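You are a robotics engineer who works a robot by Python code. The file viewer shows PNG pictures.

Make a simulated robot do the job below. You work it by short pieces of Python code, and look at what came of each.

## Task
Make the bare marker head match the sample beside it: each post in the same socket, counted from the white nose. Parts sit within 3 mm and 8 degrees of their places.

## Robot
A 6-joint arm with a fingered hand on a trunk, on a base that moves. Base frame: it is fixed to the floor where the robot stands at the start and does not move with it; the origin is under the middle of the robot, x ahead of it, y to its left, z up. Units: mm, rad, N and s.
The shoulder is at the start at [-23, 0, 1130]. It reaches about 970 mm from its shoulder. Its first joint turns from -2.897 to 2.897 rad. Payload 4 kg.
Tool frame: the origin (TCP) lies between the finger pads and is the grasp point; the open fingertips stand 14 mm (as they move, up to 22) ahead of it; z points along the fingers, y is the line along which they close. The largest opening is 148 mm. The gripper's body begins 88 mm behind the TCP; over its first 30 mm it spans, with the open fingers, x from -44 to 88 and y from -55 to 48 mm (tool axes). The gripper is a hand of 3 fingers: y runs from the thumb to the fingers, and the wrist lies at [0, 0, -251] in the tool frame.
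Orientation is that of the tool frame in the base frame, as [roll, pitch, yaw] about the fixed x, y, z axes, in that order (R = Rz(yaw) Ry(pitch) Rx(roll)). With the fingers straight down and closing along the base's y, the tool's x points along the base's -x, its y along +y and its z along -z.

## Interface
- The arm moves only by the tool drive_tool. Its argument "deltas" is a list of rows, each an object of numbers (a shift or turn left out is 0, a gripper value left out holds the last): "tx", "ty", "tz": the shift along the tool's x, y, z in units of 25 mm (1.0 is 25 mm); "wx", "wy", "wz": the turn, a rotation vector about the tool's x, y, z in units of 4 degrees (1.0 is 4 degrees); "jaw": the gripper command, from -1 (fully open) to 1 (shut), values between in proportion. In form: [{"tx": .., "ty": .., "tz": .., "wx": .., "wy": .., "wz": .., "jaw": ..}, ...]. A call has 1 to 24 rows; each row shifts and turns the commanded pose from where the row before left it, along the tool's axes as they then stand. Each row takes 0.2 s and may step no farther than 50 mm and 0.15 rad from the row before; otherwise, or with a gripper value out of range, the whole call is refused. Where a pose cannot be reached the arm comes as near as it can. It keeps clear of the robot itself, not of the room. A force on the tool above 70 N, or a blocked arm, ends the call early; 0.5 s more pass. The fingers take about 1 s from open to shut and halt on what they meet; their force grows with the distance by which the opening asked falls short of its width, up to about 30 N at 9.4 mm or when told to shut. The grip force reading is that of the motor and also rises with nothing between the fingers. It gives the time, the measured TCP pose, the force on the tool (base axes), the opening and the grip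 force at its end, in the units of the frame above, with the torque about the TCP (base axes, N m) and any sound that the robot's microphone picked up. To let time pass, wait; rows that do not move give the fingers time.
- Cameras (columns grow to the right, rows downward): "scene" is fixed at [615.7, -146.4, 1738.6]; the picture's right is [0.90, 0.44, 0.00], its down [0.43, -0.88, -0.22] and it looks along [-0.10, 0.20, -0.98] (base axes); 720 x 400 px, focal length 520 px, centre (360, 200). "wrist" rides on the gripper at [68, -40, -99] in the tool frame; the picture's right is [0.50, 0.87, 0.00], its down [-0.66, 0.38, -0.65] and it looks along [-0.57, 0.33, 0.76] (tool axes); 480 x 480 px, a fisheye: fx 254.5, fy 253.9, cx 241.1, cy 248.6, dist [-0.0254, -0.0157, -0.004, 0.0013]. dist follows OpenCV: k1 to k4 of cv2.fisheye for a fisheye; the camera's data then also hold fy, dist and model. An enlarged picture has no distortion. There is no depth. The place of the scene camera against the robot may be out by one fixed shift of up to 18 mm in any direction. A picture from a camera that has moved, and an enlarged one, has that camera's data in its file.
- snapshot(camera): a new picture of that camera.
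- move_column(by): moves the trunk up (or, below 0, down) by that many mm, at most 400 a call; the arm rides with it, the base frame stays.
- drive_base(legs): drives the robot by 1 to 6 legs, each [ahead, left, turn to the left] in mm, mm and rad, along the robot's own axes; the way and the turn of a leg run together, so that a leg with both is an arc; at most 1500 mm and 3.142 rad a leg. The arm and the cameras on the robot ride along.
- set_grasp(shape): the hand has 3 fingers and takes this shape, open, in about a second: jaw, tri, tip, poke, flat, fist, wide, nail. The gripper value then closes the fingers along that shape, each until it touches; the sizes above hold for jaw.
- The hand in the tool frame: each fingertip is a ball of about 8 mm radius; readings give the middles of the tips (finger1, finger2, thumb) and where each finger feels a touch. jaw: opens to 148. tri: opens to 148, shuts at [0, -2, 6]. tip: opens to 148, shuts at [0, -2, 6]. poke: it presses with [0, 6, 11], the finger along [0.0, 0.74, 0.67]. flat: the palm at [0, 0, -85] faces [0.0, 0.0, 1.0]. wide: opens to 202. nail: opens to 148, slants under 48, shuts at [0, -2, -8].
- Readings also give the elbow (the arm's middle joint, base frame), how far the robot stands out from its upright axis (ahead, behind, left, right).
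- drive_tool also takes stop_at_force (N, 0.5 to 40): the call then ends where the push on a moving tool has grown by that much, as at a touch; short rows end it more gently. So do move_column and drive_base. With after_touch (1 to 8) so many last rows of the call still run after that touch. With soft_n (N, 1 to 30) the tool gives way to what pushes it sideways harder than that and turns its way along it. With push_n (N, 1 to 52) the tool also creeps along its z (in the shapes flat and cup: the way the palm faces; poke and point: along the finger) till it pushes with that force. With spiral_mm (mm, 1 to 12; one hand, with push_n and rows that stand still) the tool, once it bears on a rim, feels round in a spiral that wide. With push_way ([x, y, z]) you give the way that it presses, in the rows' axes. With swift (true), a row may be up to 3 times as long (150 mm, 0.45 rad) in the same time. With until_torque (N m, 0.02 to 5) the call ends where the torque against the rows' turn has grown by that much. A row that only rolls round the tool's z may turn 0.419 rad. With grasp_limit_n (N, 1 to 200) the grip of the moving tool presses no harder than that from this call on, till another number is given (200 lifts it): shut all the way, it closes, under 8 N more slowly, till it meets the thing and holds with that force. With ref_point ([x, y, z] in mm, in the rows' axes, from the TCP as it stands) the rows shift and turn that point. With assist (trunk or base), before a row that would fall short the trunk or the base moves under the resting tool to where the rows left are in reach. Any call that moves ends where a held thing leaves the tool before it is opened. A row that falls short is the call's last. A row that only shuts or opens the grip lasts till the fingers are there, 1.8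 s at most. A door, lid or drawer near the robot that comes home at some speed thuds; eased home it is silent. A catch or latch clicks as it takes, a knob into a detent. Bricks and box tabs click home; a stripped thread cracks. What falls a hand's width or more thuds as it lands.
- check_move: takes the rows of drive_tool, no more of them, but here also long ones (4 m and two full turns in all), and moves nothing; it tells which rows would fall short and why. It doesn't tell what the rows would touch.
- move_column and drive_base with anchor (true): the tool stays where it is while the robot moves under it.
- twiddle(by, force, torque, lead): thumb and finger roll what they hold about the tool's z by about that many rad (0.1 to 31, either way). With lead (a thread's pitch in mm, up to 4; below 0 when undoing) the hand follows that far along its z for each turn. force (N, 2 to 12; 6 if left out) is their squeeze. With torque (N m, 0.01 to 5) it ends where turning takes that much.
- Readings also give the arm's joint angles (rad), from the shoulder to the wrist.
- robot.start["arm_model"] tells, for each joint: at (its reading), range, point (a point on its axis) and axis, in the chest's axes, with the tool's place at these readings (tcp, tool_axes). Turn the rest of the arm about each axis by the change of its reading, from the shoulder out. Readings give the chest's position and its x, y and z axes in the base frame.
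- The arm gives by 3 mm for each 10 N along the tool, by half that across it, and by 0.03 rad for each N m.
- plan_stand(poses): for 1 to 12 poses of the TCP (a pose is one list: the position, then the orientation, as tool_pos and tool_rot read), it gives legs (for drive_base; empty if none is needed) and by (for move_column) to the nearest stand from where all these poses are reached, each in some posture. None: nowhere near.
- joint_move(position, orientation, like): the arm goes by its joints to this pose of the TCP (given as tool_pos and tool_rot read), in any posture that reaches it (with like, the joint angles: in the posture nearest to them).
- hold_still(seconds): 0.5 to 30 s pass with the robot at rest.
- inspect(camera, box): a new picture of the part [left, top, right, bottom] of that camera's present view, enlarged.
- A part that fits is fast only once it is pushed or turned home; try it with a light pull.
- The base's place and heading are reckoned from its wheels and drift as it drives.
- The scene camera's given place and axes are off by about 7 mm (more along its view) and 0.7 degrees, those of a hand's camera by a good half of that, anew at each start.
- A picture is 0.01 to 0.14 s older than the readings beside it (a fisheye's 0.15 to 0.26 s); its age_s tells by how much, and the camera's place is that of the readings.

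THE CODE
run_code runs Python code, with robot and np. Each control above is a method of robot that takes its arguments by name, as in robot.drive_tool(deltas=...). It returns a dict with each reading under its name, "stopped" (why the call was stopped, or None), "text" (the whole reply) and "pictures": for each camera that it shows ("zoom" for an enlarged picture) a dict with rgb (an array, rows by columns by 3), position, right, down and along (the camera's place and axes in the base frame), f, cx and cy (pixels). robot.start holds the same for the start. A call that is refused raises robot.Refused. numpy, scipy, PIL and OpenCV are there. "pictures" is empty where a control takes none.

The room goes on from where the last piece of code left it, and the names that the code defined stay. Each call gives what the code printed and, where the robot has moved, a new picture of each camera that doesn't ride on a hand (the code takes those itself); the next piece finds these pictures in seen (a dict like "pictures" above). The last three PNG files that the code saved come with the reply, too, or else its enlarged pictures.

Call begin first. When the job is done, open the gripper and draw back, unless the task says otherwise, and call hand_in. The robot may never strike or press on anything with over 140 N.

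Request:
begin()

```text
The code runs in /workdir/runs/start0.
clock: 0.0
tool_pos: [334.6, -240.9, 1067.6]
tool_rot: [-3.141, -0.001, 3.14]
wrist_force: [0.2, -0.1, -0.1]
wrist_torque: [0.0, -0.02, 0.01]
grip_width: 147.7
grip_force: 0.0
shape: jaw
fingertips: [[71.1, 41.1, 6.7], [-71.1, 40.7, 5.9], [0.2, -80.8, 5.7]]
joint angles: [0.63, 0.134, 0.0, 1.941, 0.091, 0.963, -2.25]
elbow: [91.7, -52.3, 1483.6]
trunk travel left (down, up): [-279.0, 37.0]
robot x, y, heading: [-1.3, 0.2, -0.001]
stands out: [417.0, 274.0, 348.0, 332.0]
chest position: [-52.1, -0.2, 1134.0]
chest axes: [[0.9919, 0.0, -0.1272], [0.0, 1.0, 0.0], [0.1272, 0.0, 0.9919]]
at 0 s; pictures: scene
```

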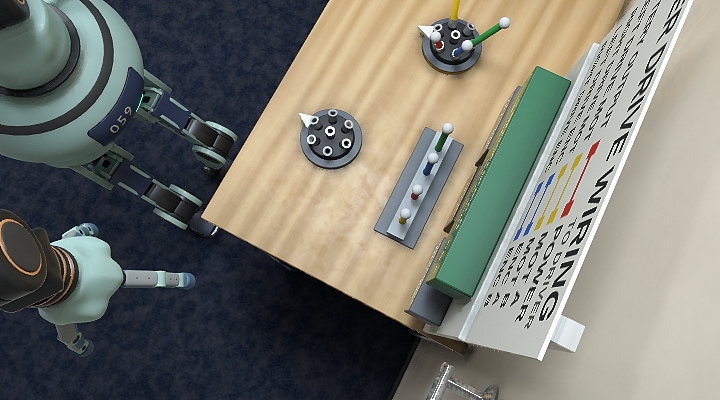

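```python
import json
from PIL import Image
print({k:v for k,v in robot.start.items() if k not in('pictures',)})
def save(p,name):
    Image.fromarray(np.asarray(p['rgb']).astype(np.uint8)).save(name)
def meta(p): return {k:v for k,v in p.items() if k!='rgb'}
print(meta(robot.start['pictures']['scene']))
r=robot.inspect(camera='scene',box=[400,0,520,90]); z1=r['pictures']['zoom']; save(z1,'a.png'); print(meta(z1), z1['rgb'].shape)
r=robot.inspect(camera='scene',box=[280,90,400,180]); z2=r['pictures']['zoom']; save(z2,'b.png')
r=robot.inspect(camera='scene',box=[350,110,500,260]); z3=r['pictures']['zoom']; save(z3,'c.png')
```

```text
{'stopped': None, 'text': 'clock: 0.0\ntool_pos: [334.6, -240.9, 1067.6]\ntool_rot: [-3.141, -0.001, 3.14]\nwrist_force: [0.2, -0.1, -0.1]\nwrist_torque: [0.0, -0.02, 0.01]\ngrip_width: 147.7\ngrip_force: 0.0\nshape: jaw\nfingertips: [[71.1, 41.1, 6.7], [-71.1, 40.7, 5.9], [0.2, -80.8, 5.7]]\njoint angles: [0.63, 0.134, 0.0, 1.941, 0.091, 0.963, -2.25]\nelbow: [91.7, -52.3, 1483.6]\ntrunk travel left (down, up): [-279.0, 37.0]\nrobot x, y, heading: [-1.3, 0.2, -0.001]\nstands out: [417.0, 274.0, 348.0, 332.0]\nchest position: [-52.1, -0.2, 1134.0]\nchest axes: [[0.9919, 0.0, -0.1272], [0.0, 1.0, 0.0], [0.1272, 0.0, 0.9919]]', 'clock': 0.0, 'tool_pos': [334.6, -240.9, 1067.6], 'tool_rot': [-3.141, -0.001, 3.14], 'wrist_force': [0.2, -0.1, -0.1], 'wrist_torque': [0.0, -0.02, 0.01], 'grip_width': 147.7, 'grip_force': 0.0, 'shape': 'jaw', 'fingertips': [[71.1, 41.1, 6.7], [-71.1, 40.7, 5.9], [0.2, -80.8, 5.7]], 'joint angles': [0.63, 0.134, 0.0, 1.941, 0.091, 0.963, -2.25], 'elbow': [91.7, -52.3, 1483.6], 'trunk travel left (down, up)': [-279.0, 37.0], 'robot x, y, heading': [-1.3, 0.2, -0.001], 'stands out': [417.0, 274.0, 348.0, 332.0], 'chest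 position': [-52.1, -0.2, 1134.0], 'chest axes': [[0.9919, 0.0, -0.1272], [0.0, 1.0, 0.0], [0.1272, 0.0, 0.9919]], 'arm_model': {'at': [0.62971, 0.13474, 0.0, 1.94133, 0.09146, 0.96395, -2.24886], 'range': [[-2.86234, 2.86234], [-1.46608, 2.05949], [0.0, 0.0], [0.03491, 2.56563], [-2.86234, 2.86234], [-2.00713, 2.00713], [-3.00197, 3.00197]], 'point': [[30.0, 0.0, -167.5], [30.0, 0.0, 0.0], [42.2, -8.9, 111.3], [101.1, -51.8, 365.9], [194.2, -119.6, 345.6], [360.4, -240.7, 231.9], [369.3, -240.7, 162.4]], 'axis': [[0.0, 0.0, -1.0], [0.5889, 0.8082, 0.0], [0.0, 0.0, 0.0], [0.5889, 0.8082, 0.0], [0.7072, -0.5153, -0.4841], [0.6222, 0.7788, 0.0799], [0.1274, 0.0, -0.9918]], 'slides': [False, False, False, False, False, False, False], 'tcp': [392.3, -240.8, -16.8], 'tool_axes': [[-0.9918, 0.0, -0.1274], [0.0, 1.0, 0.0], [0.1274, 0.0, -0.9918]]}}
{'position': array([ 615.7, -146.4, 1738.6]), 'right': array([0.897 , 0.4421, 0.    ]), 'down': array([ 0.4314, -0.8752, -0.2191]), 'along': array([-0.0969,  0.1965, -0.9757]), 'f': 520.1, 'cx': 360.0, 'cy': 200.0, 'age_s': 0.117}
{'position': array([ 615.7, -146.4, 1738.6]), 'right': array([0.897 , 0.4421, 0.    ]), 'down': array([ 0.4314, -0.8752, -0.2191]), 'along': array([-0.0969,  0.1965, -0.9757]), 'f': 2311.5, 'cx': -84.4, 'cy': 888.9, 'age_s': 0.117} (400, 720, 3)
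at 0 s; pictures: a.png, b.png, c.png
```

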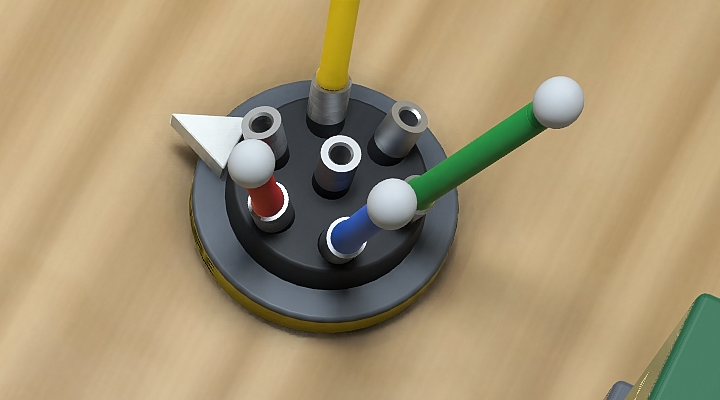

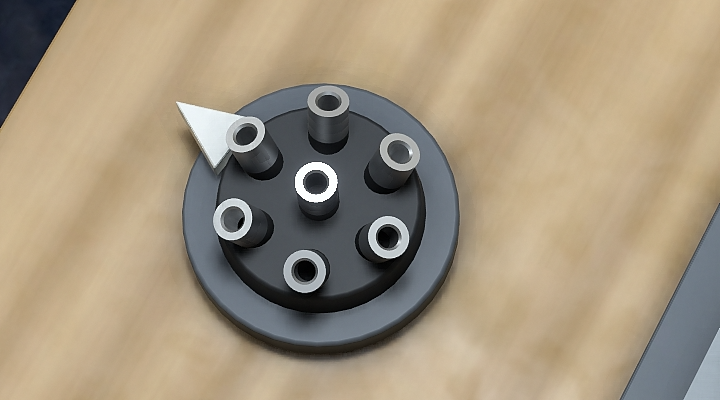

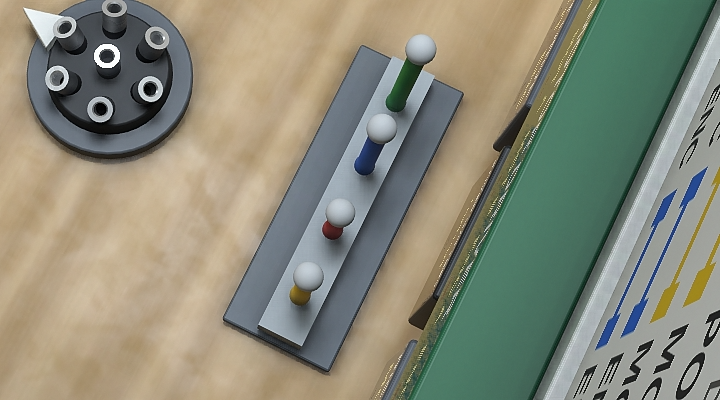

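```python
r=robot.snapshot(camera='wrist'); w0=r['pictures']['wrist']; save(w0,'a.png'); print(meta(w0)); print(r['text'])
S=robot.start['pictures']['scene']
def ray(p,u,v):
    import cv2
    if p.get('model',None) and 'fish' in str(p.get('model')):
        K=np.array([[p['f'],0,p['cx']],[0,p['fy'],p['cy']],[0,0,1.]])
        xy=cv2.fisheye.undistortPoints(np.array([[[u,v]]],float),K,np.array(p['dist'],float)).ravel()
    else: xy=[(u-p['cx'])/p['f'],(v-p['cy'])/p.get('fy',p['f'])]
    d=np.array(p['along'])+xy[0]*np.array(p['right'])+xy[1]*np.array(p['down'])
    return np.array(p['position'],float),d/np.linalg.norm(d)
def atz(p,u,v,z):
    o,d=ray(p,u,v); return o+d*(z-o[2])/d[2]
for z in (700,800,900):
    print(z,[atz(S,*uv,z).round() for uv in [(331,140),(451,46),(445,135),(403,222),(202,216),(420,334)]])
```

```text
{'position': array([ 264.9, -281.1, 1167.4]), 'right': array([-4.998e-01,  8.661e-01, -1.000e-04]), 'down': array([0.6548, 0.3779, 0.6546]), 'along': array([ 0.567 ,  0.3271, -0.756 ]), 'f': 254.5, 'cx': 241.1, 'cy': 248.6, 'fy': 253.9, 'dist': array([-0.0254, -0.0157, -0.004 ,  0.0013]), 'model': 'fisheye', 'age_s': 0.19}
taken
700 [array([401., 152., 700.]), array([539., 461., 700.]), array([611., 268., 700.]), array([611.,  60., 700.]), array([ 239., -109.,  700.]), array([ 734., -124.,  700.])]
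800 [array([421., 123., 800.]), array([546., 403., 800.]), array([612., 228., 800.]), array([611.,  40., 800.]), array([ 275., -113.,  800.]), array([ 723., -126.,  800.])]
900 [array([442.,  94., 900.]), array([553., 344., 900.]), array([612., 188., 900.]), array([612.,  21., 900.]), array([ 312., -116.,  900.]), array([ 711., -129.,  900.])]
at 0 s; pictures: a.png
```

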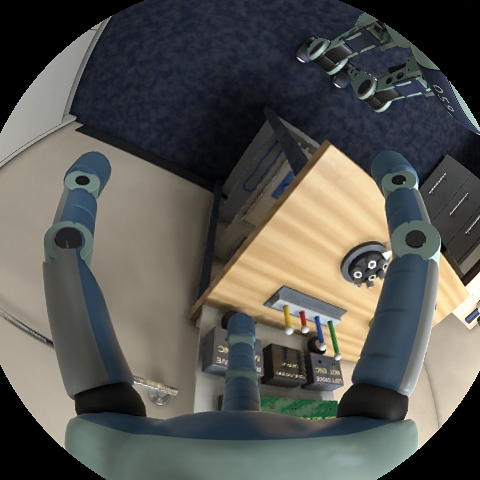

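```python
def tri(rays):
    A=np.zeros((3,3));b=np.zeros(3)
    for o,d in rays:
        M=np.eye(3)-np.outer(d,d);A+=M;b+=M@o
    x=np.linalg.solve(A,b)
    return x,[float(np.linalg.norm((np.eye(3)-np.outer(d,d))@(x-o))) for o,d in rays]
print('corner',tri([ray(S,202,216),ray(w0,328,141)]))
print('centre socket',tri([ray(S,330,131),ray(w0,371,265)]))
for n,a,b in [('y',(405,214),(289,331)),('r',(418,190),(306,330)),('b',(433,158),(322,347)),('g',(448,129),(338,357))]:
    print(n,tri([ray(S,*a),ray(w0,*b)]))
r=robot.inspect(camera='wrist',box=[250,230,410,390]); z=r['pictures']['zoom']; save(z,'a.png'); print(meta(z),z['rgb'].shape)
r=robot.inspect(camera='scene',box=[400,0,720,400]); z=r['pictures']['zoom']; save(z,'b.png')
```

```text
corner (array([ 282.74938804, -116.47549779,  809.63181956]), [4.914053663096071, 4.914053663096034])
centre socket (array([420.9334603 , 127.08315277, 827.96345326]), [4.00152479395522, 4.0015247939552285])
y (array([609.60842545,  32.93456212, 902.10722989]), [0.7695573194101745, 0.7695573194102255])
r (array([611.06179939,  84.21454218, 886.045295  ]), [0.16992751557236502, 0.16992751557248661])
b (array([612.42995722, 132.71310731, 920.43812044]), [2.5894098283444404, 2.5894098283444795])
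g (array([613.16381355, 182.83261465, 939.45097052]), [1.2331908957145798, 1.2331908957145765])
{'position': array([ 264.9, -281.1, 1167.4]), 'right': array([-4.998e-01,  8.661e-01, -1.000e-04]), 'down': array([0.6548, 0.3779, 0.6546]), 'along': array([ 0.567 ,  0.3271, -0.756 ]), 'f': 521.5, 'cx': -18.5, 'cy': 53.9, 'age_s': 0.19} (480, 480, 3)
at 0 s; pictures: a.png, b.png
```

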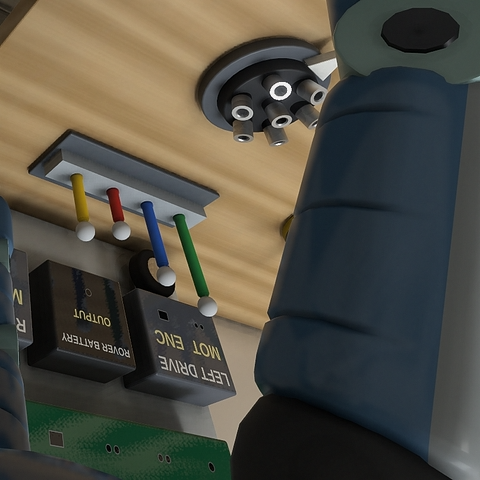

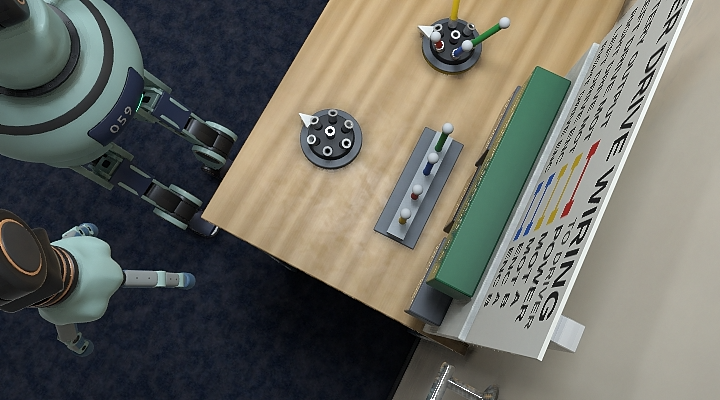

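```python
from scipy.spatial.transform import Rotation as Rot
import cv2
last=dict(robot.start)
def Rof(r): return Rot.from_euler('xyz',r['tool_rot']).as_matrix()
def Pof(r): return np.array(r['tool_pos'],float)
def upd(r):
    global last
    if 'tool_pos' in r: last=r
    return r
def brief(r=None):
    r=r or last
    print('t',r.get('clock'),'pos',r['tool_pos'],'rot',r['tool_rot'],'F',r['wrist_force'],'T',r['wrist_torque'],'w',r['grip_width'],'gf',r['grip_force'],'stop',r['stopped'])
def rows_to(p,R,p0=None,R0=None,step=40,astep=0.12,jaw=None,n=None):
    p0=Pof(last) if p0 is None else p0; R0=Rof(last) if R0 is None else R0
    p=np.array(p,float)
    rv=Rot.from_matrix(R0.T@R).as_rotvec()
    if n is None: n=int(max(1,np.ceil(np.linalg.norm(p-p0)/step),np.ceil(np.linalg.norm(rv)/astep)))
    rows=[];Rc=R0.copy()
    for i in range(n):
        t=Rc.T@(p-p0)/n/25; w=np.degrees(rv/n)/4
        row=dict(tx=float(t[0]),ty=float(t[1]),tz=float(t[2]),wx=float(w[0]),wy=float(w[1]),wz=float(w[2]))
        if jaw is not None: row['jaw']=float(jaw)
        rows.append(row); Rc=Rc@Rot.from_rotvec(rv/n).as_matrix()
    return rows
def go(p,R=None,step=40,astep=0.12,jaw=None,quiet=False,**kw):
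    R=Rof(last) if R is None else R
    rows=rows_to(p,R,step=step,astep=astep,jaw=jaw)
    for i in range(0,len(rows),24):
        r=upd(robot.drive_tool(deltas=rows[i:i+24],**kw))
        if r['stopped']: break
    if not quiet:
        brief(r); print('  err',(Pof(r)-p).round(1),np.degrees(Rot.from_matrix(R.T@Rof(r)).as_rotvec()).round(2))
    return r
def Rdown(yaw_deg=0):
    return Rot.from_euler('z',yaw_deg,degrees=True).as_matrix()@np.diag([-1.,1,-1])
def snap(name=None):
    r=robot.snapshot(camera='wrist'); p=r['pictures']['wrist']; p['tp']=Pof(last); p['tR']=Rof(last)
    if name: save(p,name)
    return p
def zoom(box,name=None,cam='wrist'):
    r=robot.inspect(camera=cam,box=[float(b) for b in box]); p=r['pictures']['zoom']; p['tp']=Pof(last); p['tR']=Rof(last)
    if name: save(p,name)
    return p
def proj(p,X):
    X=np.atleast_2d(X)-np.array(p['position']); c=np.stack([X@p['right'],X@p['down'],X@p['along']],1)
    if p.get('model')=='fisheye':
        r=np.hypot(c[:,0],c[:,1]); th=np.arctan2(r,c[:,2]); k=p['dist']
        td=th*(1+k[0]*th**2+k[1]*th**4+k[2]*th**6+k[3]*th**8)
        return np.stack([p['cx']+p['f']*td*c[:,0]/r,p['cy']+p['fy']*td*c[:,1]/r],1)
    return np.stack([p['cx']+p['f']*c[:,0]/c[:,2],p['cy']+p.get('fy',p['f'])*c[:,1]/c[:,2]],1)
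rows=rows_to([380,60,1040],Rdown(0))
print(robot.check_move(deltas=rows)['text'])
r=go([380,60,1040],Rdown(0)); print(r['text']); print(r['pictures'].keys())
w1=snap('a.png'); print(meta(w1))
```

```text
every row is in reach
fingertips at the last pose, as now bent (base frame): [[308.0, 101.0, 1034.0], [450.0, 101.0, 1035.0], [379.0, -22.0, 1035.0]]
t 2.1 pos [377.3, 60.3, 1041.7] rot [-3.137, -0.002, 3.141] F [0.7, 0.5, -0.2] T [-0.01, 0.02, -0.01] w 147.7 gf 0.1 stop None
  err [-2.7  0.3  1.7] [0.26 0.11 0.03]
clock: 2.1
tool_pos: [377.3, 60.3, 1041.7]
tool_rot: [-3.137, -0.002, 3.141]
wrist_force: [0.7, 0.5, -0.2]
wrist_torque: [-0.01, 0.02, -0.01]
grip_width: 147.7
grip_force: 0.1
shape: jaw
fingertips: [[71.1, 41.1, 6.7], [-71.1, 40.7, 5.9], [0.2, -80.8, 5.7]]
joint angles: [-0.162, 0.091, 0.0, 2.061, -0.033, 0.864, -1.389]
elbow: [94.8, 12.7, 1486.3]
joints allow a turn about the tool's z of: [4.363, -1.571]
trunk travel left (down, up): [-279.0, 37.0]
robot x, y, heading: [-1.3, 0.2, -0.001]
stands out: [460.0, 274.0, 348.0, 260.0]
chest position: [-52.1, -0.1, 1134.0]
chest axes: [[0.9919, -0.0001, -0.1272], [0.0, 1.0, -0.0001], [0.1272, 0.0001, 0.9919]]
dict_keys([])
{'position': array([ 307.3,   21.4, 1140. ]), 'right': array([-0.501 ,  0.8654, -0.0047]), 'down': array([0.6547, 0.3825, 0.652 ]), 'along': array([ 0.566 ,  0.3236, -0.7582]), 'f': 254.5, 'cx': 241.1, 'cy': 248.6, 'fy': 253.9, 'dist': array([-0.0254, -0.0157, -0.004 ,  0.0013]), 'model': 'fisheye', 'age_s': 0.188, 'tp': array([ 377.3,   60.3, 1041.7]), 'tR': array([[-9.99997824e-01,  5.83462038e-04, -2.00269907e-03],
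       [ 5.92652370e-04,  9.99989284e-01, -4.59145134e-03],
       [ 1.99999867e-03, -4.59262826e-03, -9.99987454e-01]])}
at 2 s; pictures: scene, a.png
```

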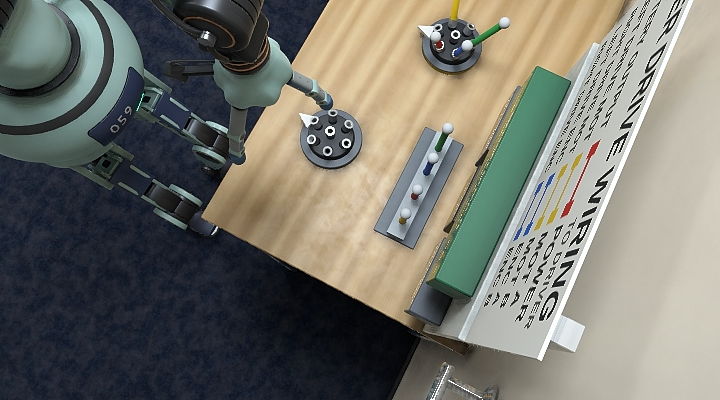

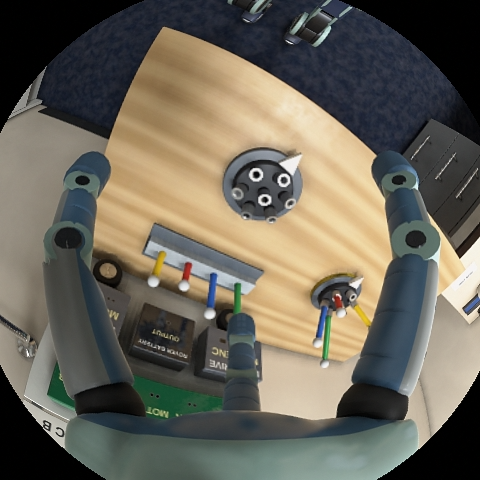

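```python
A1=zoom([215,135,315,235],'a.png')
A2=zoom([135,205,275,345],'b.png')
A3=zoom([290,260,400,370],'c.png')
print(meta(A1))
```

```text
{'position': array([ 307.3,   21.4, 1140. ]), 'right': array([-0.501 ,  0.8654, -0.0047]), 'down': array([0.6547, 0.3825, 0.652 ]), 'along': array([ 0.566 ,  0.3236, -0.7582]), 'f': 1073.9, 'cx': 125.2, 'cy': 537.4, 'age_s': 0.188, 'tp': array([ 377.3,   60.3, 1041.7]), 'tR': array([[-9.99997824e-01,  5.83462038e-04, -2.00269907e-03],
       [ 5.92652370e-04,  9.99989284e-01, -4.59145134e-03],
       [ 1.99999867e-03, -4.59262826e-03, -9.99987454e-01]])}
at 2 s; pictures: a.png, b.png, c.png
```

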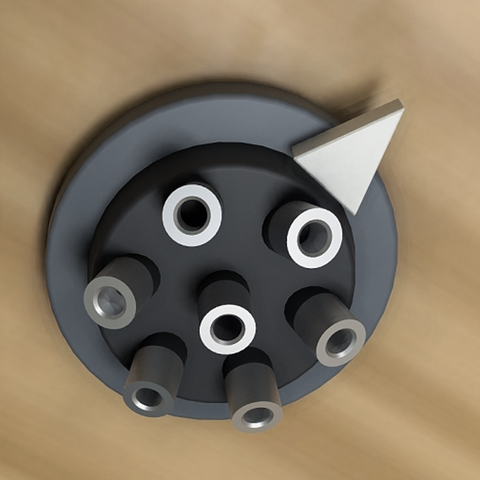

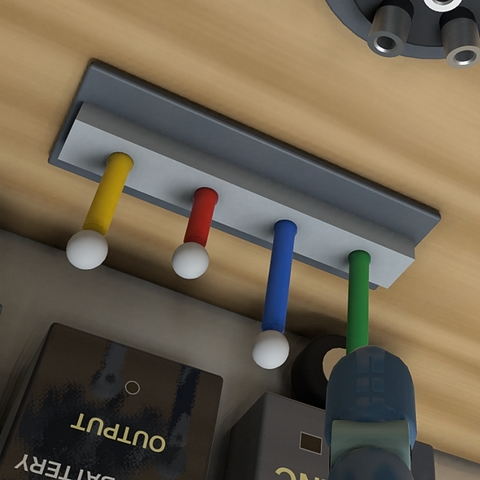

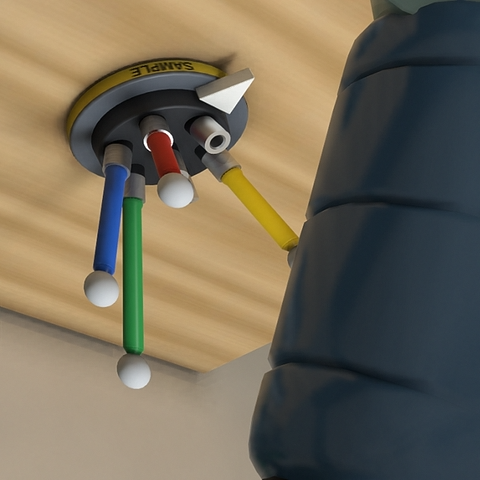

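```python
H0=np.array([421,125,825.])
def zoom_at(X,rad,name=None):
    p=snap()
    X=np.array(X,float)
    o=np.array(p['position']); d=X-o; d/=np.linalg.norm(d)
    a=np.cross(d,[0.3,0.5,0.8]);a/=np.linalg.norm(a);b=np.cross(d,a)
    t=np.linspace(0,2*np.pi,24)
    uv=proj(p,X+rad*(np.outer(np.cos(t),a)+np.outer(np.sin(t),b)))
    lo=uv.min(0);hi=uv.max(0);c=(lo+hi)/2;h=(hi-lo).max()/2
    c=np.clip(c,h,480-h)
    z=zoom([c[0]-h,c[1]-h,c[0]+h,c[1]+h],name); z['full']=p
    return z
def still(s=0.5): return upd(robot.hold_still(seconds=s))
def Rax(axis,yaw):
    # tool z = -axis ; roll as Rdown(yaw) tilted by the least rotation
    axis=np.array(axis,float);axis/=np.linalg.norm(axis)
    c=np.cross([0,0,1.],axis);s=np.linalg.norm(c)
    T=np.eye(3) if s<1e-9 else Rot.from_rotvec(c/s*np.arctan2(s,axis[2])).as_matrix()
    return T@Rdown(yaw)
def axv(az,tilt):
    az=np.radians(az);tilt=np.radians(tilt)
    return np.array([np.cos(az)*np.sin(tilt),np.sin(az)*np.sin(tilt),np.cos(tilt)])
def mont(ims,name,cols=3):
    ims=[np.asarray(i['rgb'] if isinstance(i,dict) else i).astype(np.uint8) for i in ims]
    while len(ims)%cols: ims.append(np.zeros_like(ims[0]))
    Image.fromarray(np.vstack([np.hstack(ims[i:i+cols]) for i in range(0,len(ims),cols)])).save(name)
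views=[]
for yaw in (0,60,-60):
    go([421,125,940],Rdown(yaw)); still(); brief()
    views.append(zoom_at(H0,52))
mont(views,'a.png'); mont([v['full'] for v in views],'b.png')
print(last['text'])
```

```text
t 3.4 pos [422.8, 124.2, 938.0] rot [-3.14, -0.001, 3.14] F [-0.1, 1.0, -0.2] T [-0.04, 0.03, 0.0] w 147.7 gf 0.1 stop None
  err [ 1.8 -0.8 -2. ] [0.09 0.06 0.09]
t 3.9 pos [422.5, 123.9, 938.3] rot [-3.142, 0.001, 3.14] F [0.5, -0.1, -0.8] T [0.02, 0.02, 0.01] w 147.7 gf 0.0 stop None
t 6.1 pos [421.7, 127.1, 940.2] rot [-3.14, 0.005, -2.087] F [0.0, 0.2, -0.4] T [0.03, 0.01, 0.0] w 147.7 gf 0.0 stop None
  err [0.7 2.1 0.2] [ 0.09 -0.29 -0.42]
t 6.6 pos [421.7, 127.2, 940.1] rot [-3.139, 0.004, -2.086] F [-0.1, 0.1, 0.3] T [-0.03, -0.03, -0.03] w 147.7 gf 0.1 stop None
t 10.5 pos [419.7, 123.7, 940.2] rot [3.139, -0.002, 2.091] F [0.1, 0.3, -0.3] T [-0.01, -0.02, 0.02] w 147.7 gf 0.0 stop None
  err [-1.3 -1.3  0.2] [-0.15  0.11  0.19]
t 11.0 pos [419.8, 123.7, 940.3] rot [-3.14, -0.003, 2.093] F [-0.1, 0.3, 0.2] T [0.03, 0.01, 0.04] w 147.7 gf 0.0 stop None
clock: 11.0
tool_pos: [419.8, 123.7, 940.3]
tool_rot: [-3.14, -0.003, 2.093]
wrist_force: [-0.1, 0.3, 0.2]
mean force: [0.0, 0.02, -0.19]
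wrist_torque: [0.03, 0.01, 0.04]
grip_width: 147.7
grip_force: 0.0
shape: jaw
fingertips: [[71.1, 41.1, 6.7], [-71.1, 40.7, 5.9], [0.2, -80.8, 5.7]]
joint angles: [-0.279, 0.387, 0.0, 1.96, -0.054, 0.674, -0.202]
elbow: [184.4, 47.7, 1439.5]
trunk travel left (down, up): [-279.0, 37.0]
robot x, y, heading: [-1.3, 0.2, -0.001]
stands out: [503.0, 274.0, 348.0, 260.0]
chest position: [-52.1, -0.2, 1134.0]
chest axes: [[0.9919, 0.0, -0.1272], [0.0, 1.0, 0.0], [0.1272, 0.0, 0.9919]]
at 11 s; pictures: scene, a.png, b.png
```

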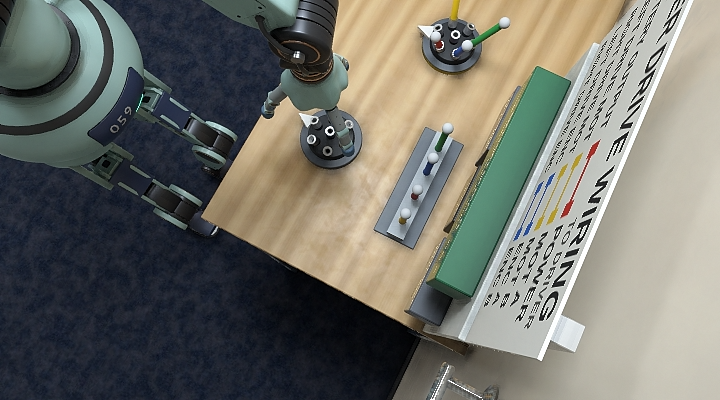

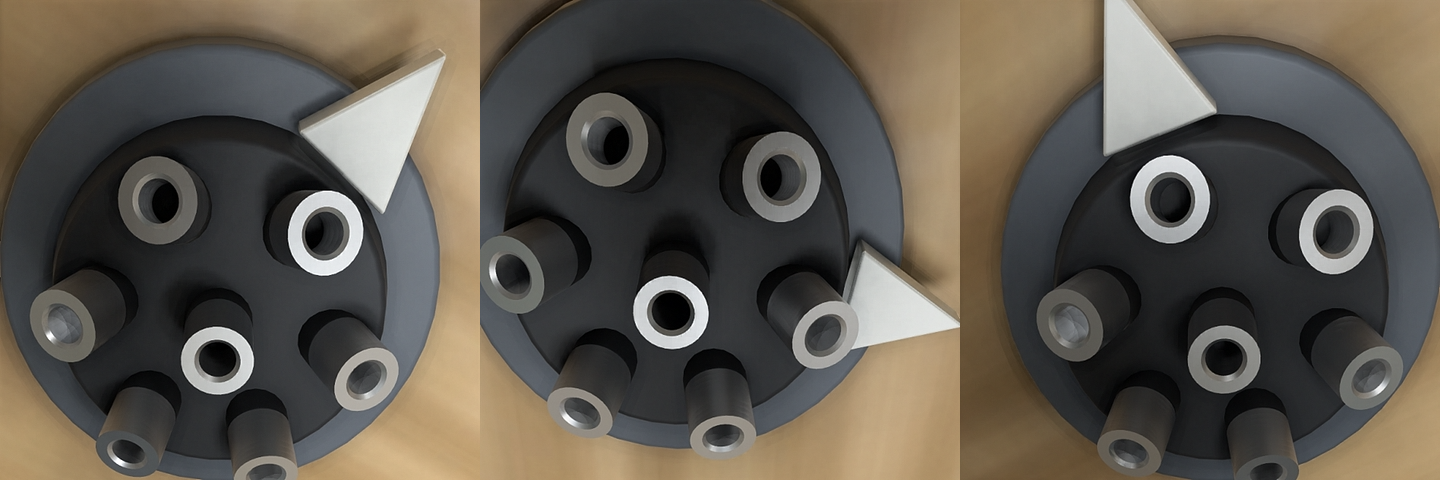

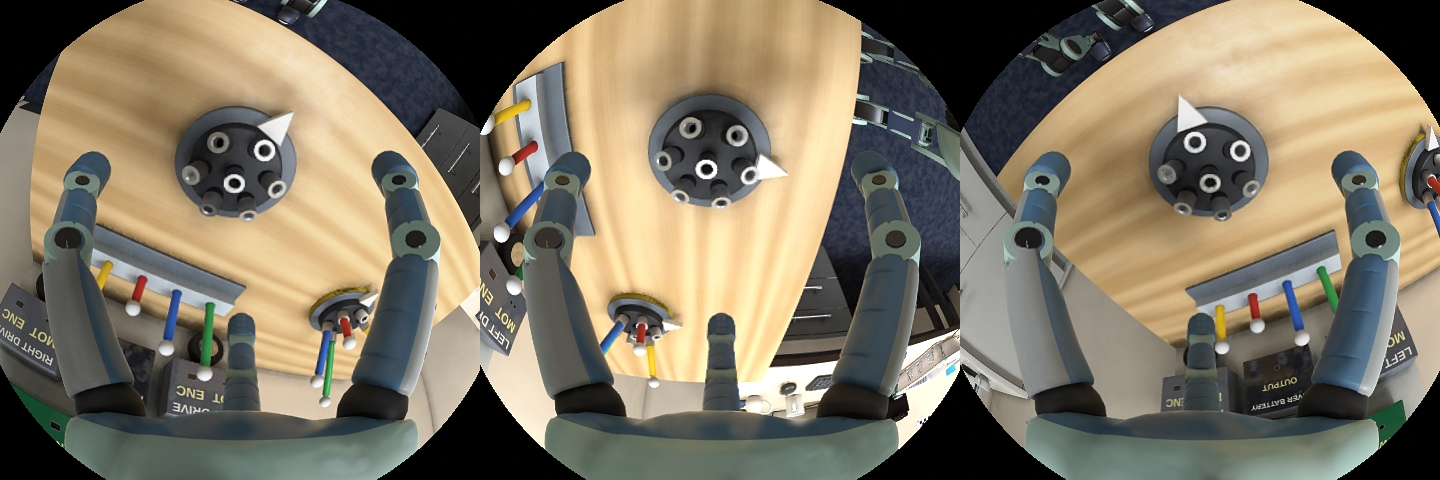

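```python
# sockets k=0 at nose, CCW from above; 6=centre
pts={0:[(325,233),(825-480,335),(1169-960,199)],
     1:[(158,200),(781-480,177),(1071-960,325)],
     2:[(63,325),(606-480,139),(1129-960,448)],
     3:[(128,452),(513-480,273),(1266-960,472)],
     4:[(266,476),(581-480,411),(1371-960,377)],
     5:[(366,379),(723-480,437),(1336-960,231)],
     6:[(218,361),(671-480,313),(1224-960,359)]}
sock0={}
for k,v in pts.items():
    x,e=tri([ray(p,*uv) for p,uv in zip(views,v)]); sock0[k]=x; print(k,x.round(1),np.round(e,1))
print('nose',tri([ray(views[0],444,55),ray(views[1],482,328)]))
def settle(p,R,tol=0.4,it=3):
    for i in range(it):
        e=np.linalg.norm(Pof(last)-p); a=np.degrees(np.linalg.norm(Rot.from_matrix(R.T@Rof(last)).as_rotvec()))
        if e<tol and a<0.25: break
        upd(robot.drive_tool(deltas=rows_to(p,R)+[{}]))
    return last
H0=np.array([sock0[6][0],sock0[6][1],sock0[6][2]-8])
for az,tilt,yaw,d in [(0,0,-120,105),(0,0,-170,105),(90,20,-90,95),(180,20,-30,95),(270,20,0,95),(330,18,30,110)]:
    a=axv(az,tilt); R=Rax(a,yaw); p=H0+a*d
    c=robot.check_move(deltas=rows_to(p,R,step=200,astep=0.5))['text']; print(c.split('\n')[0])
    if not c.startswith('every'): continue
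    go(p,R,quiet=True); still(); brief()
    views.append(zoom_at(H0,50))
mont(views[3:],'a.png'); mont([v['full'] for v in views[3:]],'b.png')
```

```text
0 [396.9 131.4 850.9] [0.7 0.7 0.1]
1 [408.9  97.8 850.2] [0.8 0.9 0.4]
2 [444.2  91.2 848.9] [0.9 0.6 0.3]
3 [466.9 118.2 850.2] [0.9 0.9 0.1]
4 [455.2 151.9 850.9] [0.9 1.  0.2]
5 [420.1 158.5 850.9] [0.6 0.7 0.1]
6 [431.9 124.9 854.8] [0.8 0.8 0.2]
nose (array([359.62047982, 138.22072816, 830.1804186 ]), [0.397992975858165, 0.3979929758582082])
every row is in reach
t 13.6 pos [432.7, 125.3, 953.3] rot [-3.14, -0.001, 1.044] F [0.3, 0.6, 0.4] T [0.01, 0.02, -0.02] w 147.7 gf 0.1 stop None
every row is in reach
t 16.2 pos [433.1, 124.7, 950.7] rot [3.14, -0.002, 0.173] F [0.7, -0.2, 0.3] T [0.01, -0.01, 0.0] w 147.7 gf 0.0 stop None
every row is in reach
t 19.4 pos [431.9, 160.0, 935.6] rot [-3.141, 0.347, 1.572] F [0.7, -0.2, 0.6] T [0.01, -0.01, -0.03] w 147.7 gf 0.0 stop None
every row is in reach
t 22.3 pos [399.2, 122.9, 936.3] rot [2.966, 0.303, 2.592] F [0.5, 0.6, -0.4] T [0.02, 0.01, 0.01] w 147.7 gf 0.1 stop None
every row is in reach
t 24.5 pos [429.6, 93.2, 937.6] rot [2.792, -0.001, -3.14] F [0.6, 0.3, 1.1] T [0.02, -0.05, 0.03] w 147.7 gf 0.0 stop None
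every row is in reach
t 26.3 pos [463.8, 107.9, 951.1] rot [2.865, -0.152, -2.597] F [0.0, 0.5, 0.4] T [0.04, 0.01, 0.02] w 147.7 gf 0.1 stop None
at 26 s; pictures: scene, a.png, b.png
```

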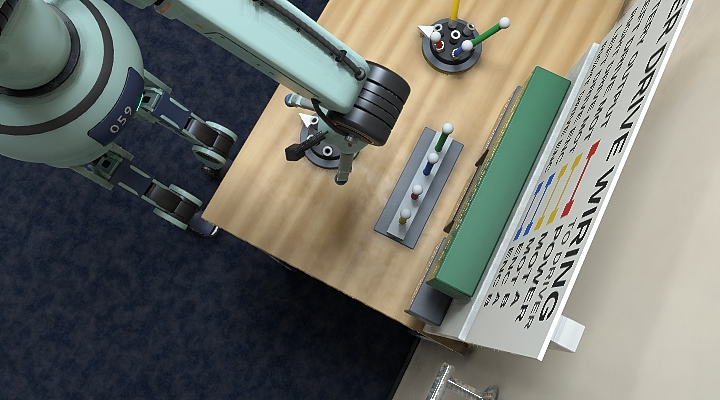

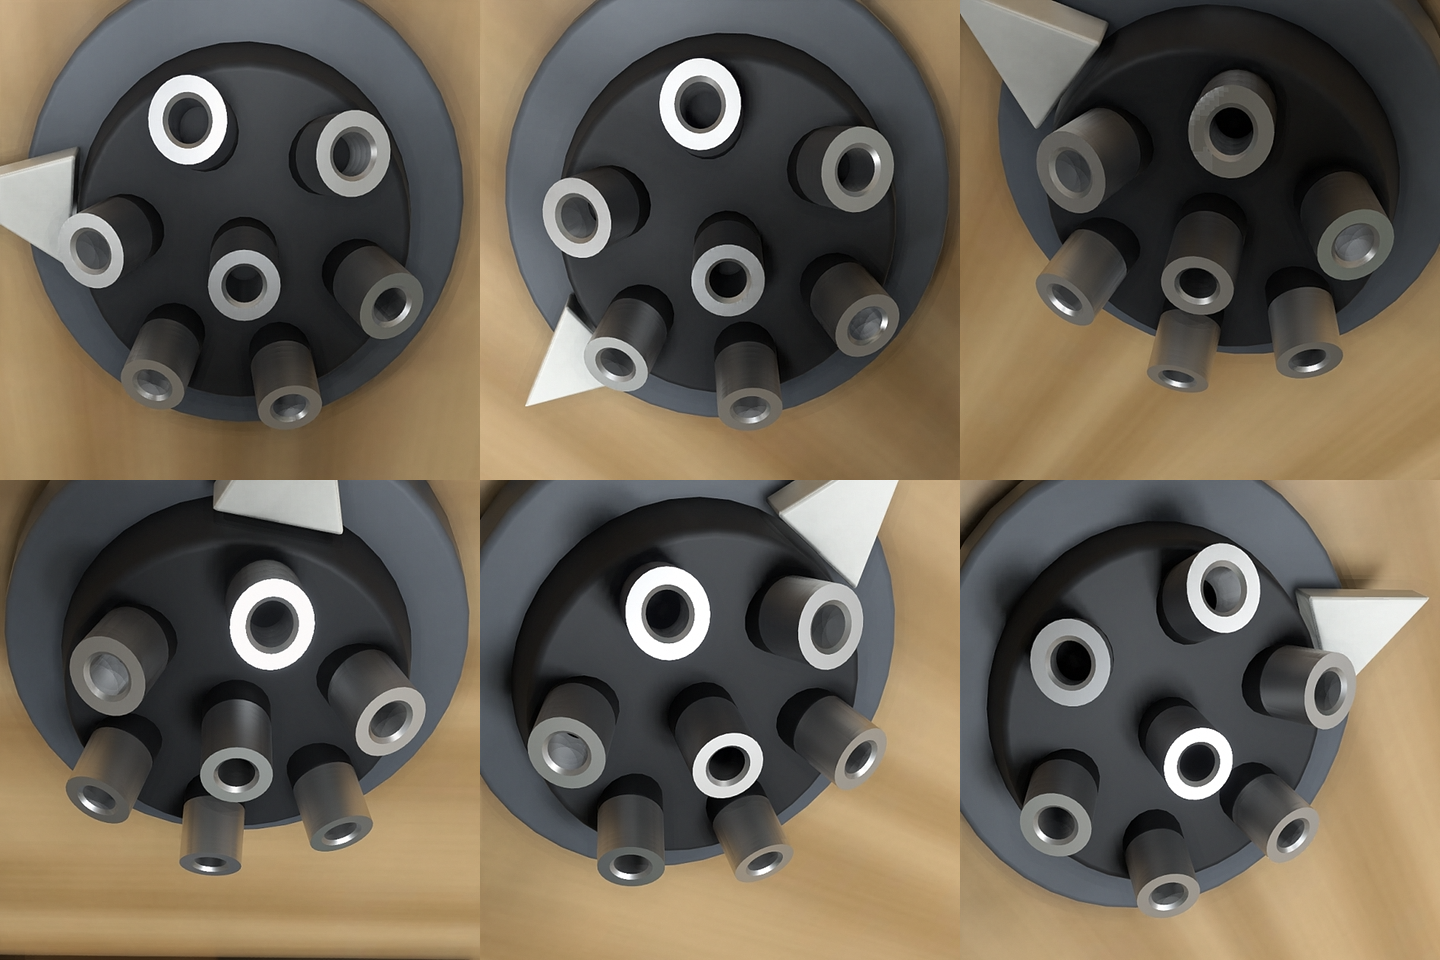

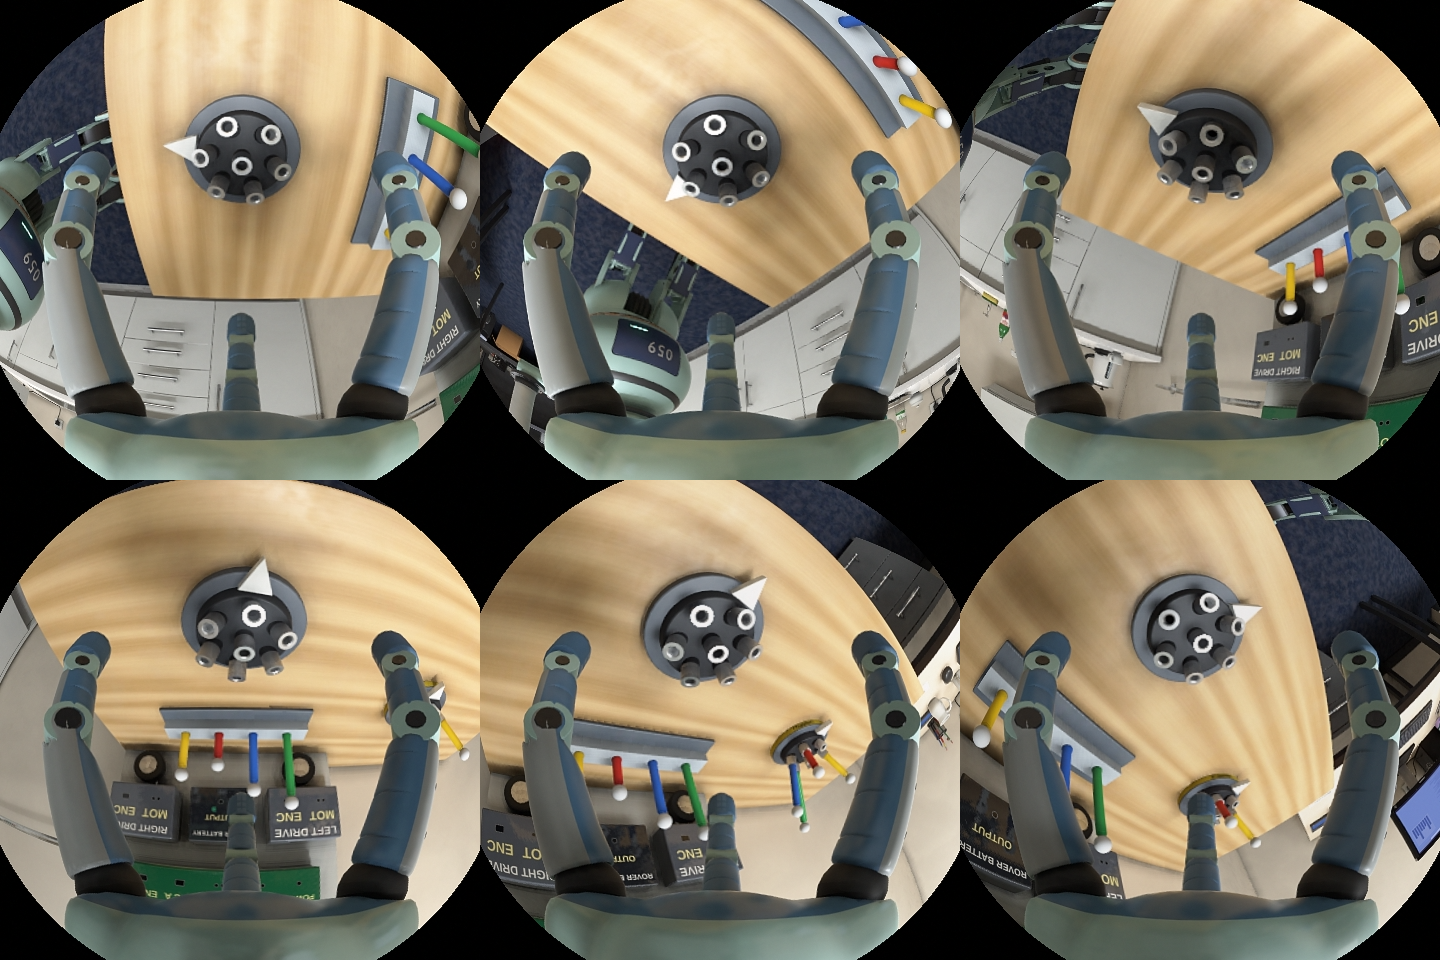

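```python
from scipy.optimize import least_squares
from scipy.ndimage import map_coordinates, gaussian_filter
more=[[(92,250),(153,385),(290,407),(391,305),(353,153),(188,119),(244,285)],
[(616,361),(749,409),(867,324),(858,169),(700,104),(577,217),(728,280)],
[(1071,172),(1065,299),(1178,377),(1309,359),(1356,244),(1231,132),(1198,285)],
[(272,624),(107,676),(95,799),(210,862),(341,830),(390,721),(236,774)],
[(830,625),(668,612),(566,752),(630,865),(763,861),(861,758),(727,765)],
[(1330,690),(1223,588),(1070,662),(1056,824),(1168,895),(1292,834),(1198,763)]]
obs=np.zeros((9,7,2))
for k in range(7):
    for i in range(3): obs[i,k]=pts[k][i]
    for i in range(6): obs[3+i,k]=np.array(more[i][k])%480
def camR(p):
    M=np.stack([p['right'],p['down'],p['along']],1); U,_,V=np.linalg.svd(M); return U@V
def corr(p,c,extra=None):
    R=camR(p); q=dict(p)
    pos=np.array(p['position'])+R@c[:3]; R2=R@Rot.from_rotvec(c[3:6]).as_matrix()
    if extra is not None:
        pos=pos+extra[:3]; R2=Rot.from_rotvec(extra[3:6]).as_matrix()@R2
    q['position']=pos;q['right'],q['down'],q['along']=R2.T
    return q
def res(x):
    c=x[:6];X=x[6:].reshape(7,3)
    return np.concatenate([(proj(corr(v,c),X)-obs[i]).ravel() for i,v in enumerate(views)]+[c[:3]/3,c[3:]/0.006])
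x0=np.concatenate([np.zeros(6),np.concatenate([sock0[k] for k in range(7)])])
print('before',np.sqrt(np.mean(res(x0)**2)))
s=least_squares(res,x0,x_scale=np.r_[1,1,1,.005,.005,.005,np.ones(21)])
CAL=s.x[:6];SX=s.x[6:].reshape(7,3)
print(CAL[:3].round(2),np.degrees(CAL[3:]).round(2)); print(SX.round(1)); print('rms',np.sqrt(np.mean(s.fun**2)))
print(s.fun[:126].reshape(9,7,2).mean(1).round(1), s.fun[:126].reshape(9,7,2).std(1).round(1))
print(np.sqrt(np.diag(np.linalg.inv(s.jac.T@s.jac)))[:9].round(4))
c=SX[:6].mean(0); print(c,[ (round(float(np.hypot(*(x-c)[:2])),1),round(float(np.degrees(np.arctan2(*(x-c)[1::-1]))),1)) for x in SX[:6]])
```

```text
before 4.447450330229263
[ -0.89   5.3  -15.24] [ 0.45 -0.1   0.76]
[[394.9 132.1 847.2]
 [407.4  95.  847.3]
 [445.7  87.2 846.8]
 [471.2 116.5 847. ]
 [458.8 153.6 847.1]
 [420.5 161.3 847.5]
 [433.1 124.3 851.7]]
rms 1.990994521405068
[[-2.7 -2.8]
 [-0.1  2.7]
 [-0.8  0.8]
 [ 0.8 -1.8]
 [-0.8  0.2]
 [ 2.2  2.8]
 [ 0.3 -3.2]
 [-0.9  1.2]
 [ 2.  -0.1]] [[0.7 0.5]
 [0.7 0.6]
 [0.6 1.7]
 [0.6 0.3]
 [0.5 0.9]
 [1.  1. ]
 [0.9 0.7]
 [0.6 0.8]
 [0.7 0.6]]
[0.708  0.6688 1.0588 0.0026 0.0035 0.0032 0.1736 0.1641 0.2349]
[433.08629084 124.2920861  847.172117  ] [(39.0, 168.5), (38.9, -131.3), (39.1, -71.2), (38.9, -11.5), (39.0, 48.7), (39.1, 108.7)]
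at 26 s; pictures: none, as the robot has not moved
```

```python
def tipsW(r=None):
    r=r or last
    return Pof(r)+np.array(r['fingertips'])@Rof(r).T
def draw(p,Xs,col=(255,0,0),img=None,closed=False,line=False):
    img=np.ascontiguousarray(np.asarray(p['rgb']).astype(np.uint8)).copy() if img is None else img
    uv=proj(p,Xs)
    if line: cv2.polylines(img,[np.round(uv*16).astype(np.int32)],closed,col,1,cv2.LINE_AA,4)
    else:
        for u in uv: cv2.circle(img,(int(round(u[0]*16)),int(round(u[1]*16))),24,col,-1,cv2.LINE_AA,4)
    return img
def basis(a):
    a=np.array(a,float)/np.linalg.norm(a); u=np.cross(a,[0.13,0.97,0.2]);u/=np.linalg.norm(u);return u,np.cross(a,u)
def circ(c,a,r,n=48):
    u,v=basis(a);t=np.linspace(0,2*np.pi,n,endpoint=False)
    return np.array(c)+r*(np.outer(np.cos(t),u)+np.outer(np.sin(t),v))
def sph(p,c,r,n=48):
    d=np.array(c)-p['position'];L=np.linalg.norm(d)
    return circ(np.array(c)-d/L*r*r/L,d,r*np.sqrt(1-r*r/L/L),n)
ims=[]
for X in tipsW():
    z=zoom_at(X,25); img=draw(z,sph(z,X,8),(255,0,0),line=True,closed=True)
    zc=corr(z,CAL); img=draw(zc,sph(zc,X,8),(0,255,0),img=img,line=True,closed=True); ims.append(img)
for v in (A1,): 
    img=draw(v,np.array([sock0[k] for k in range(7)])); img=draw(corr(v,CAL),SX,(0,255,0),img); ims.append(img)
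img=draw(z2,np.array([sock0[k] for k in range(7)])); img=draw(z2,SX,(0,255,0),img); ims.append(np.pad(img[:,100:580],((0,80),(0,0),(0,0))))
mont(ims,'a.png')
```

```text
at 26 s; pictures: a.png
```

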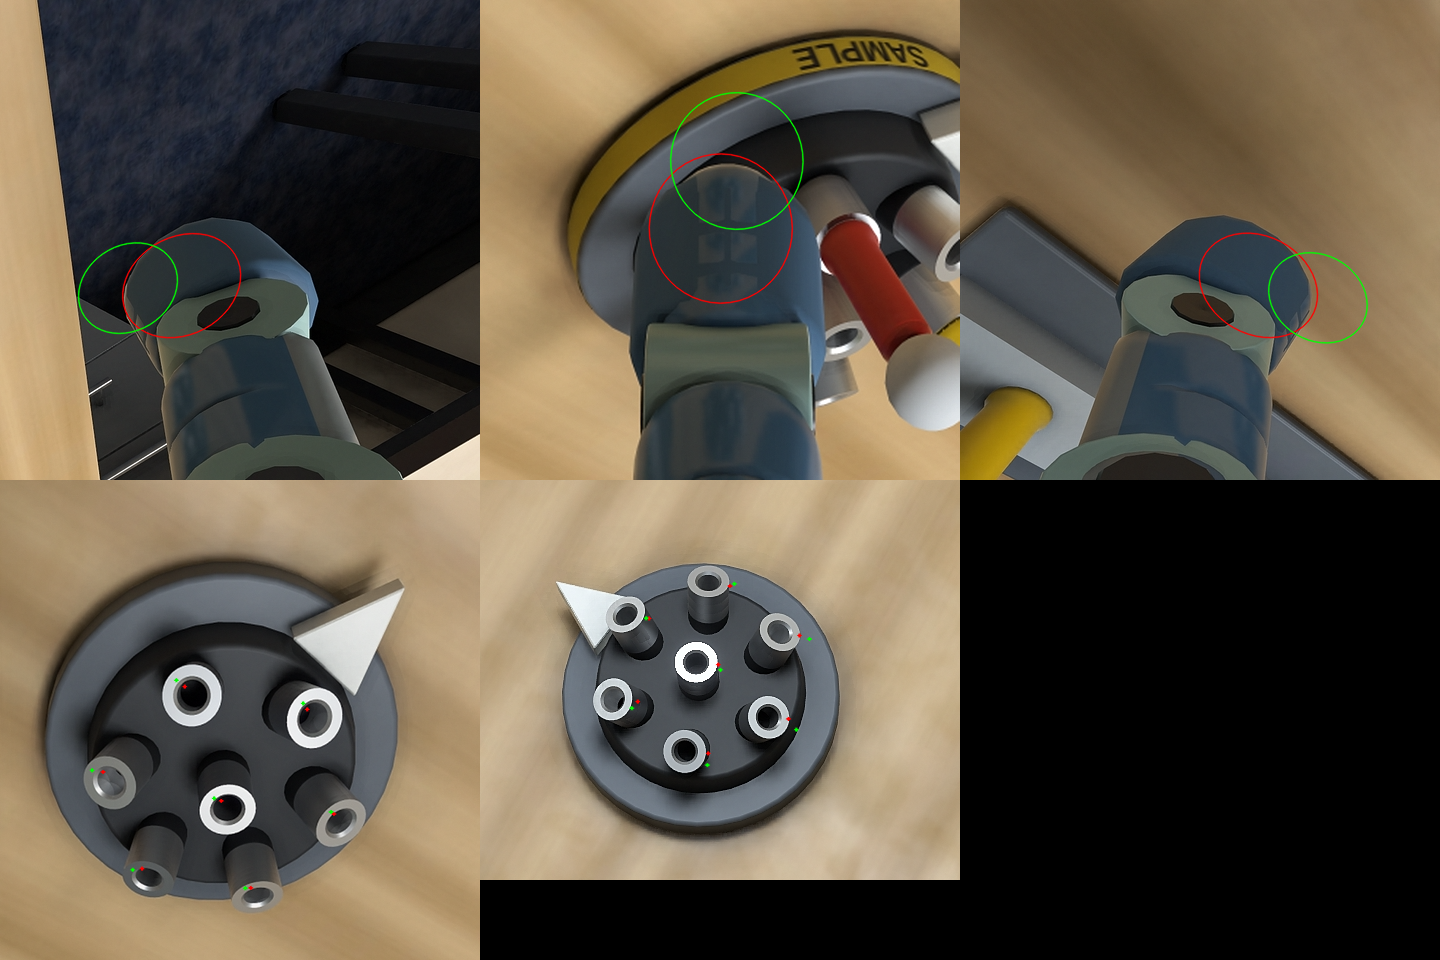

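```python
H0=np.array([432,125,846.])
views.append(A1)
for p,yaw in [([432,125,895],0),([480,150,1000],0),([390,170,960],-30),([440,60,960],-30),([380,100,920],-60),([432,125,1060],-90),([432,125,895],-100),([400,190,1000],-150)]:
    R=Rdown(yaw)
    c=robot.check_move(deltas=rows_to(p,R,step=200,astep=0.5))['text']
    if not c.startswith('every'): print(c); continue
    go(p,R,quiet=True); still(); brief()
    views.append(zoom_at(H0,52))
ims=[draw(v,np.array([sock0[k] for k in range(7)])) for v in views[9:]]
mont(ims,'a.png')
```

```text
t 28.7 pos [431.4, 125.0, 894.9] rot [3.138, 0.004, -3.139] F [-1.0, 0.0, -0.3] T [0.01, 0.0, -0.02] w 147.7 gf 0.1 stop None
t 30.3 pos [480.5, 149.4, 997.4] rot [-3.142, -0.005, -3.14] F [0.1, 0.3, 0.1] T [0.0, 0.02, 0.0] w 147.7 gf 0.1 stop None
t 32.4 pos [389.1, 171.5, 961.8] rot [-3.139, 0.004, 2.613] F [0.0, -0.1, 0.4] T [0.0, -0.01, 0.01] w 147.7 gf 0.0 stop None
t 34.1 pos [439.2, 60.9, 959.2] rot [-3.141, 0.005, 2.616] F [0.1, 0.3, 0.8] T [-0.01, 0.02, -0.03] w 147.7 gf 0.0 stop None
t 36.0 pos [381.3, 96.6, 922.2] rot [-3.136, -0.007, 2.094] F [0.3, 0.1, 0.2] T [-0.01, -0.01, 0.05] w 147.7 gf 0.1 stop None
t 37.8 pos [430.2, 124.6, 1059.0] rot [-3.14, 0.003, 1.575] F [-0.3, -0.3, -0.1] T [-0.01, -0.02, 0.01] w 147.7 gf 0.1 stop None
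t 39.8 pos [434.7, 126.6, 894.6] rot [3.14, 0.001, 1.395] F [-0.1, -0.1, 0.5] T [-0.02, 0.0, -0.02] w 147.7 gf 0.1 stop None
t 42.2 pos [398.8, 191.0, 1000.5] rot [-3.138, -0.003, 0.525] F [-0.1, -0.3, -0.6] T [-0.02, 0.0, -0.02] w 147.7 gf 0.0 stop None
at 42 s; pictures: scene, a.png
```

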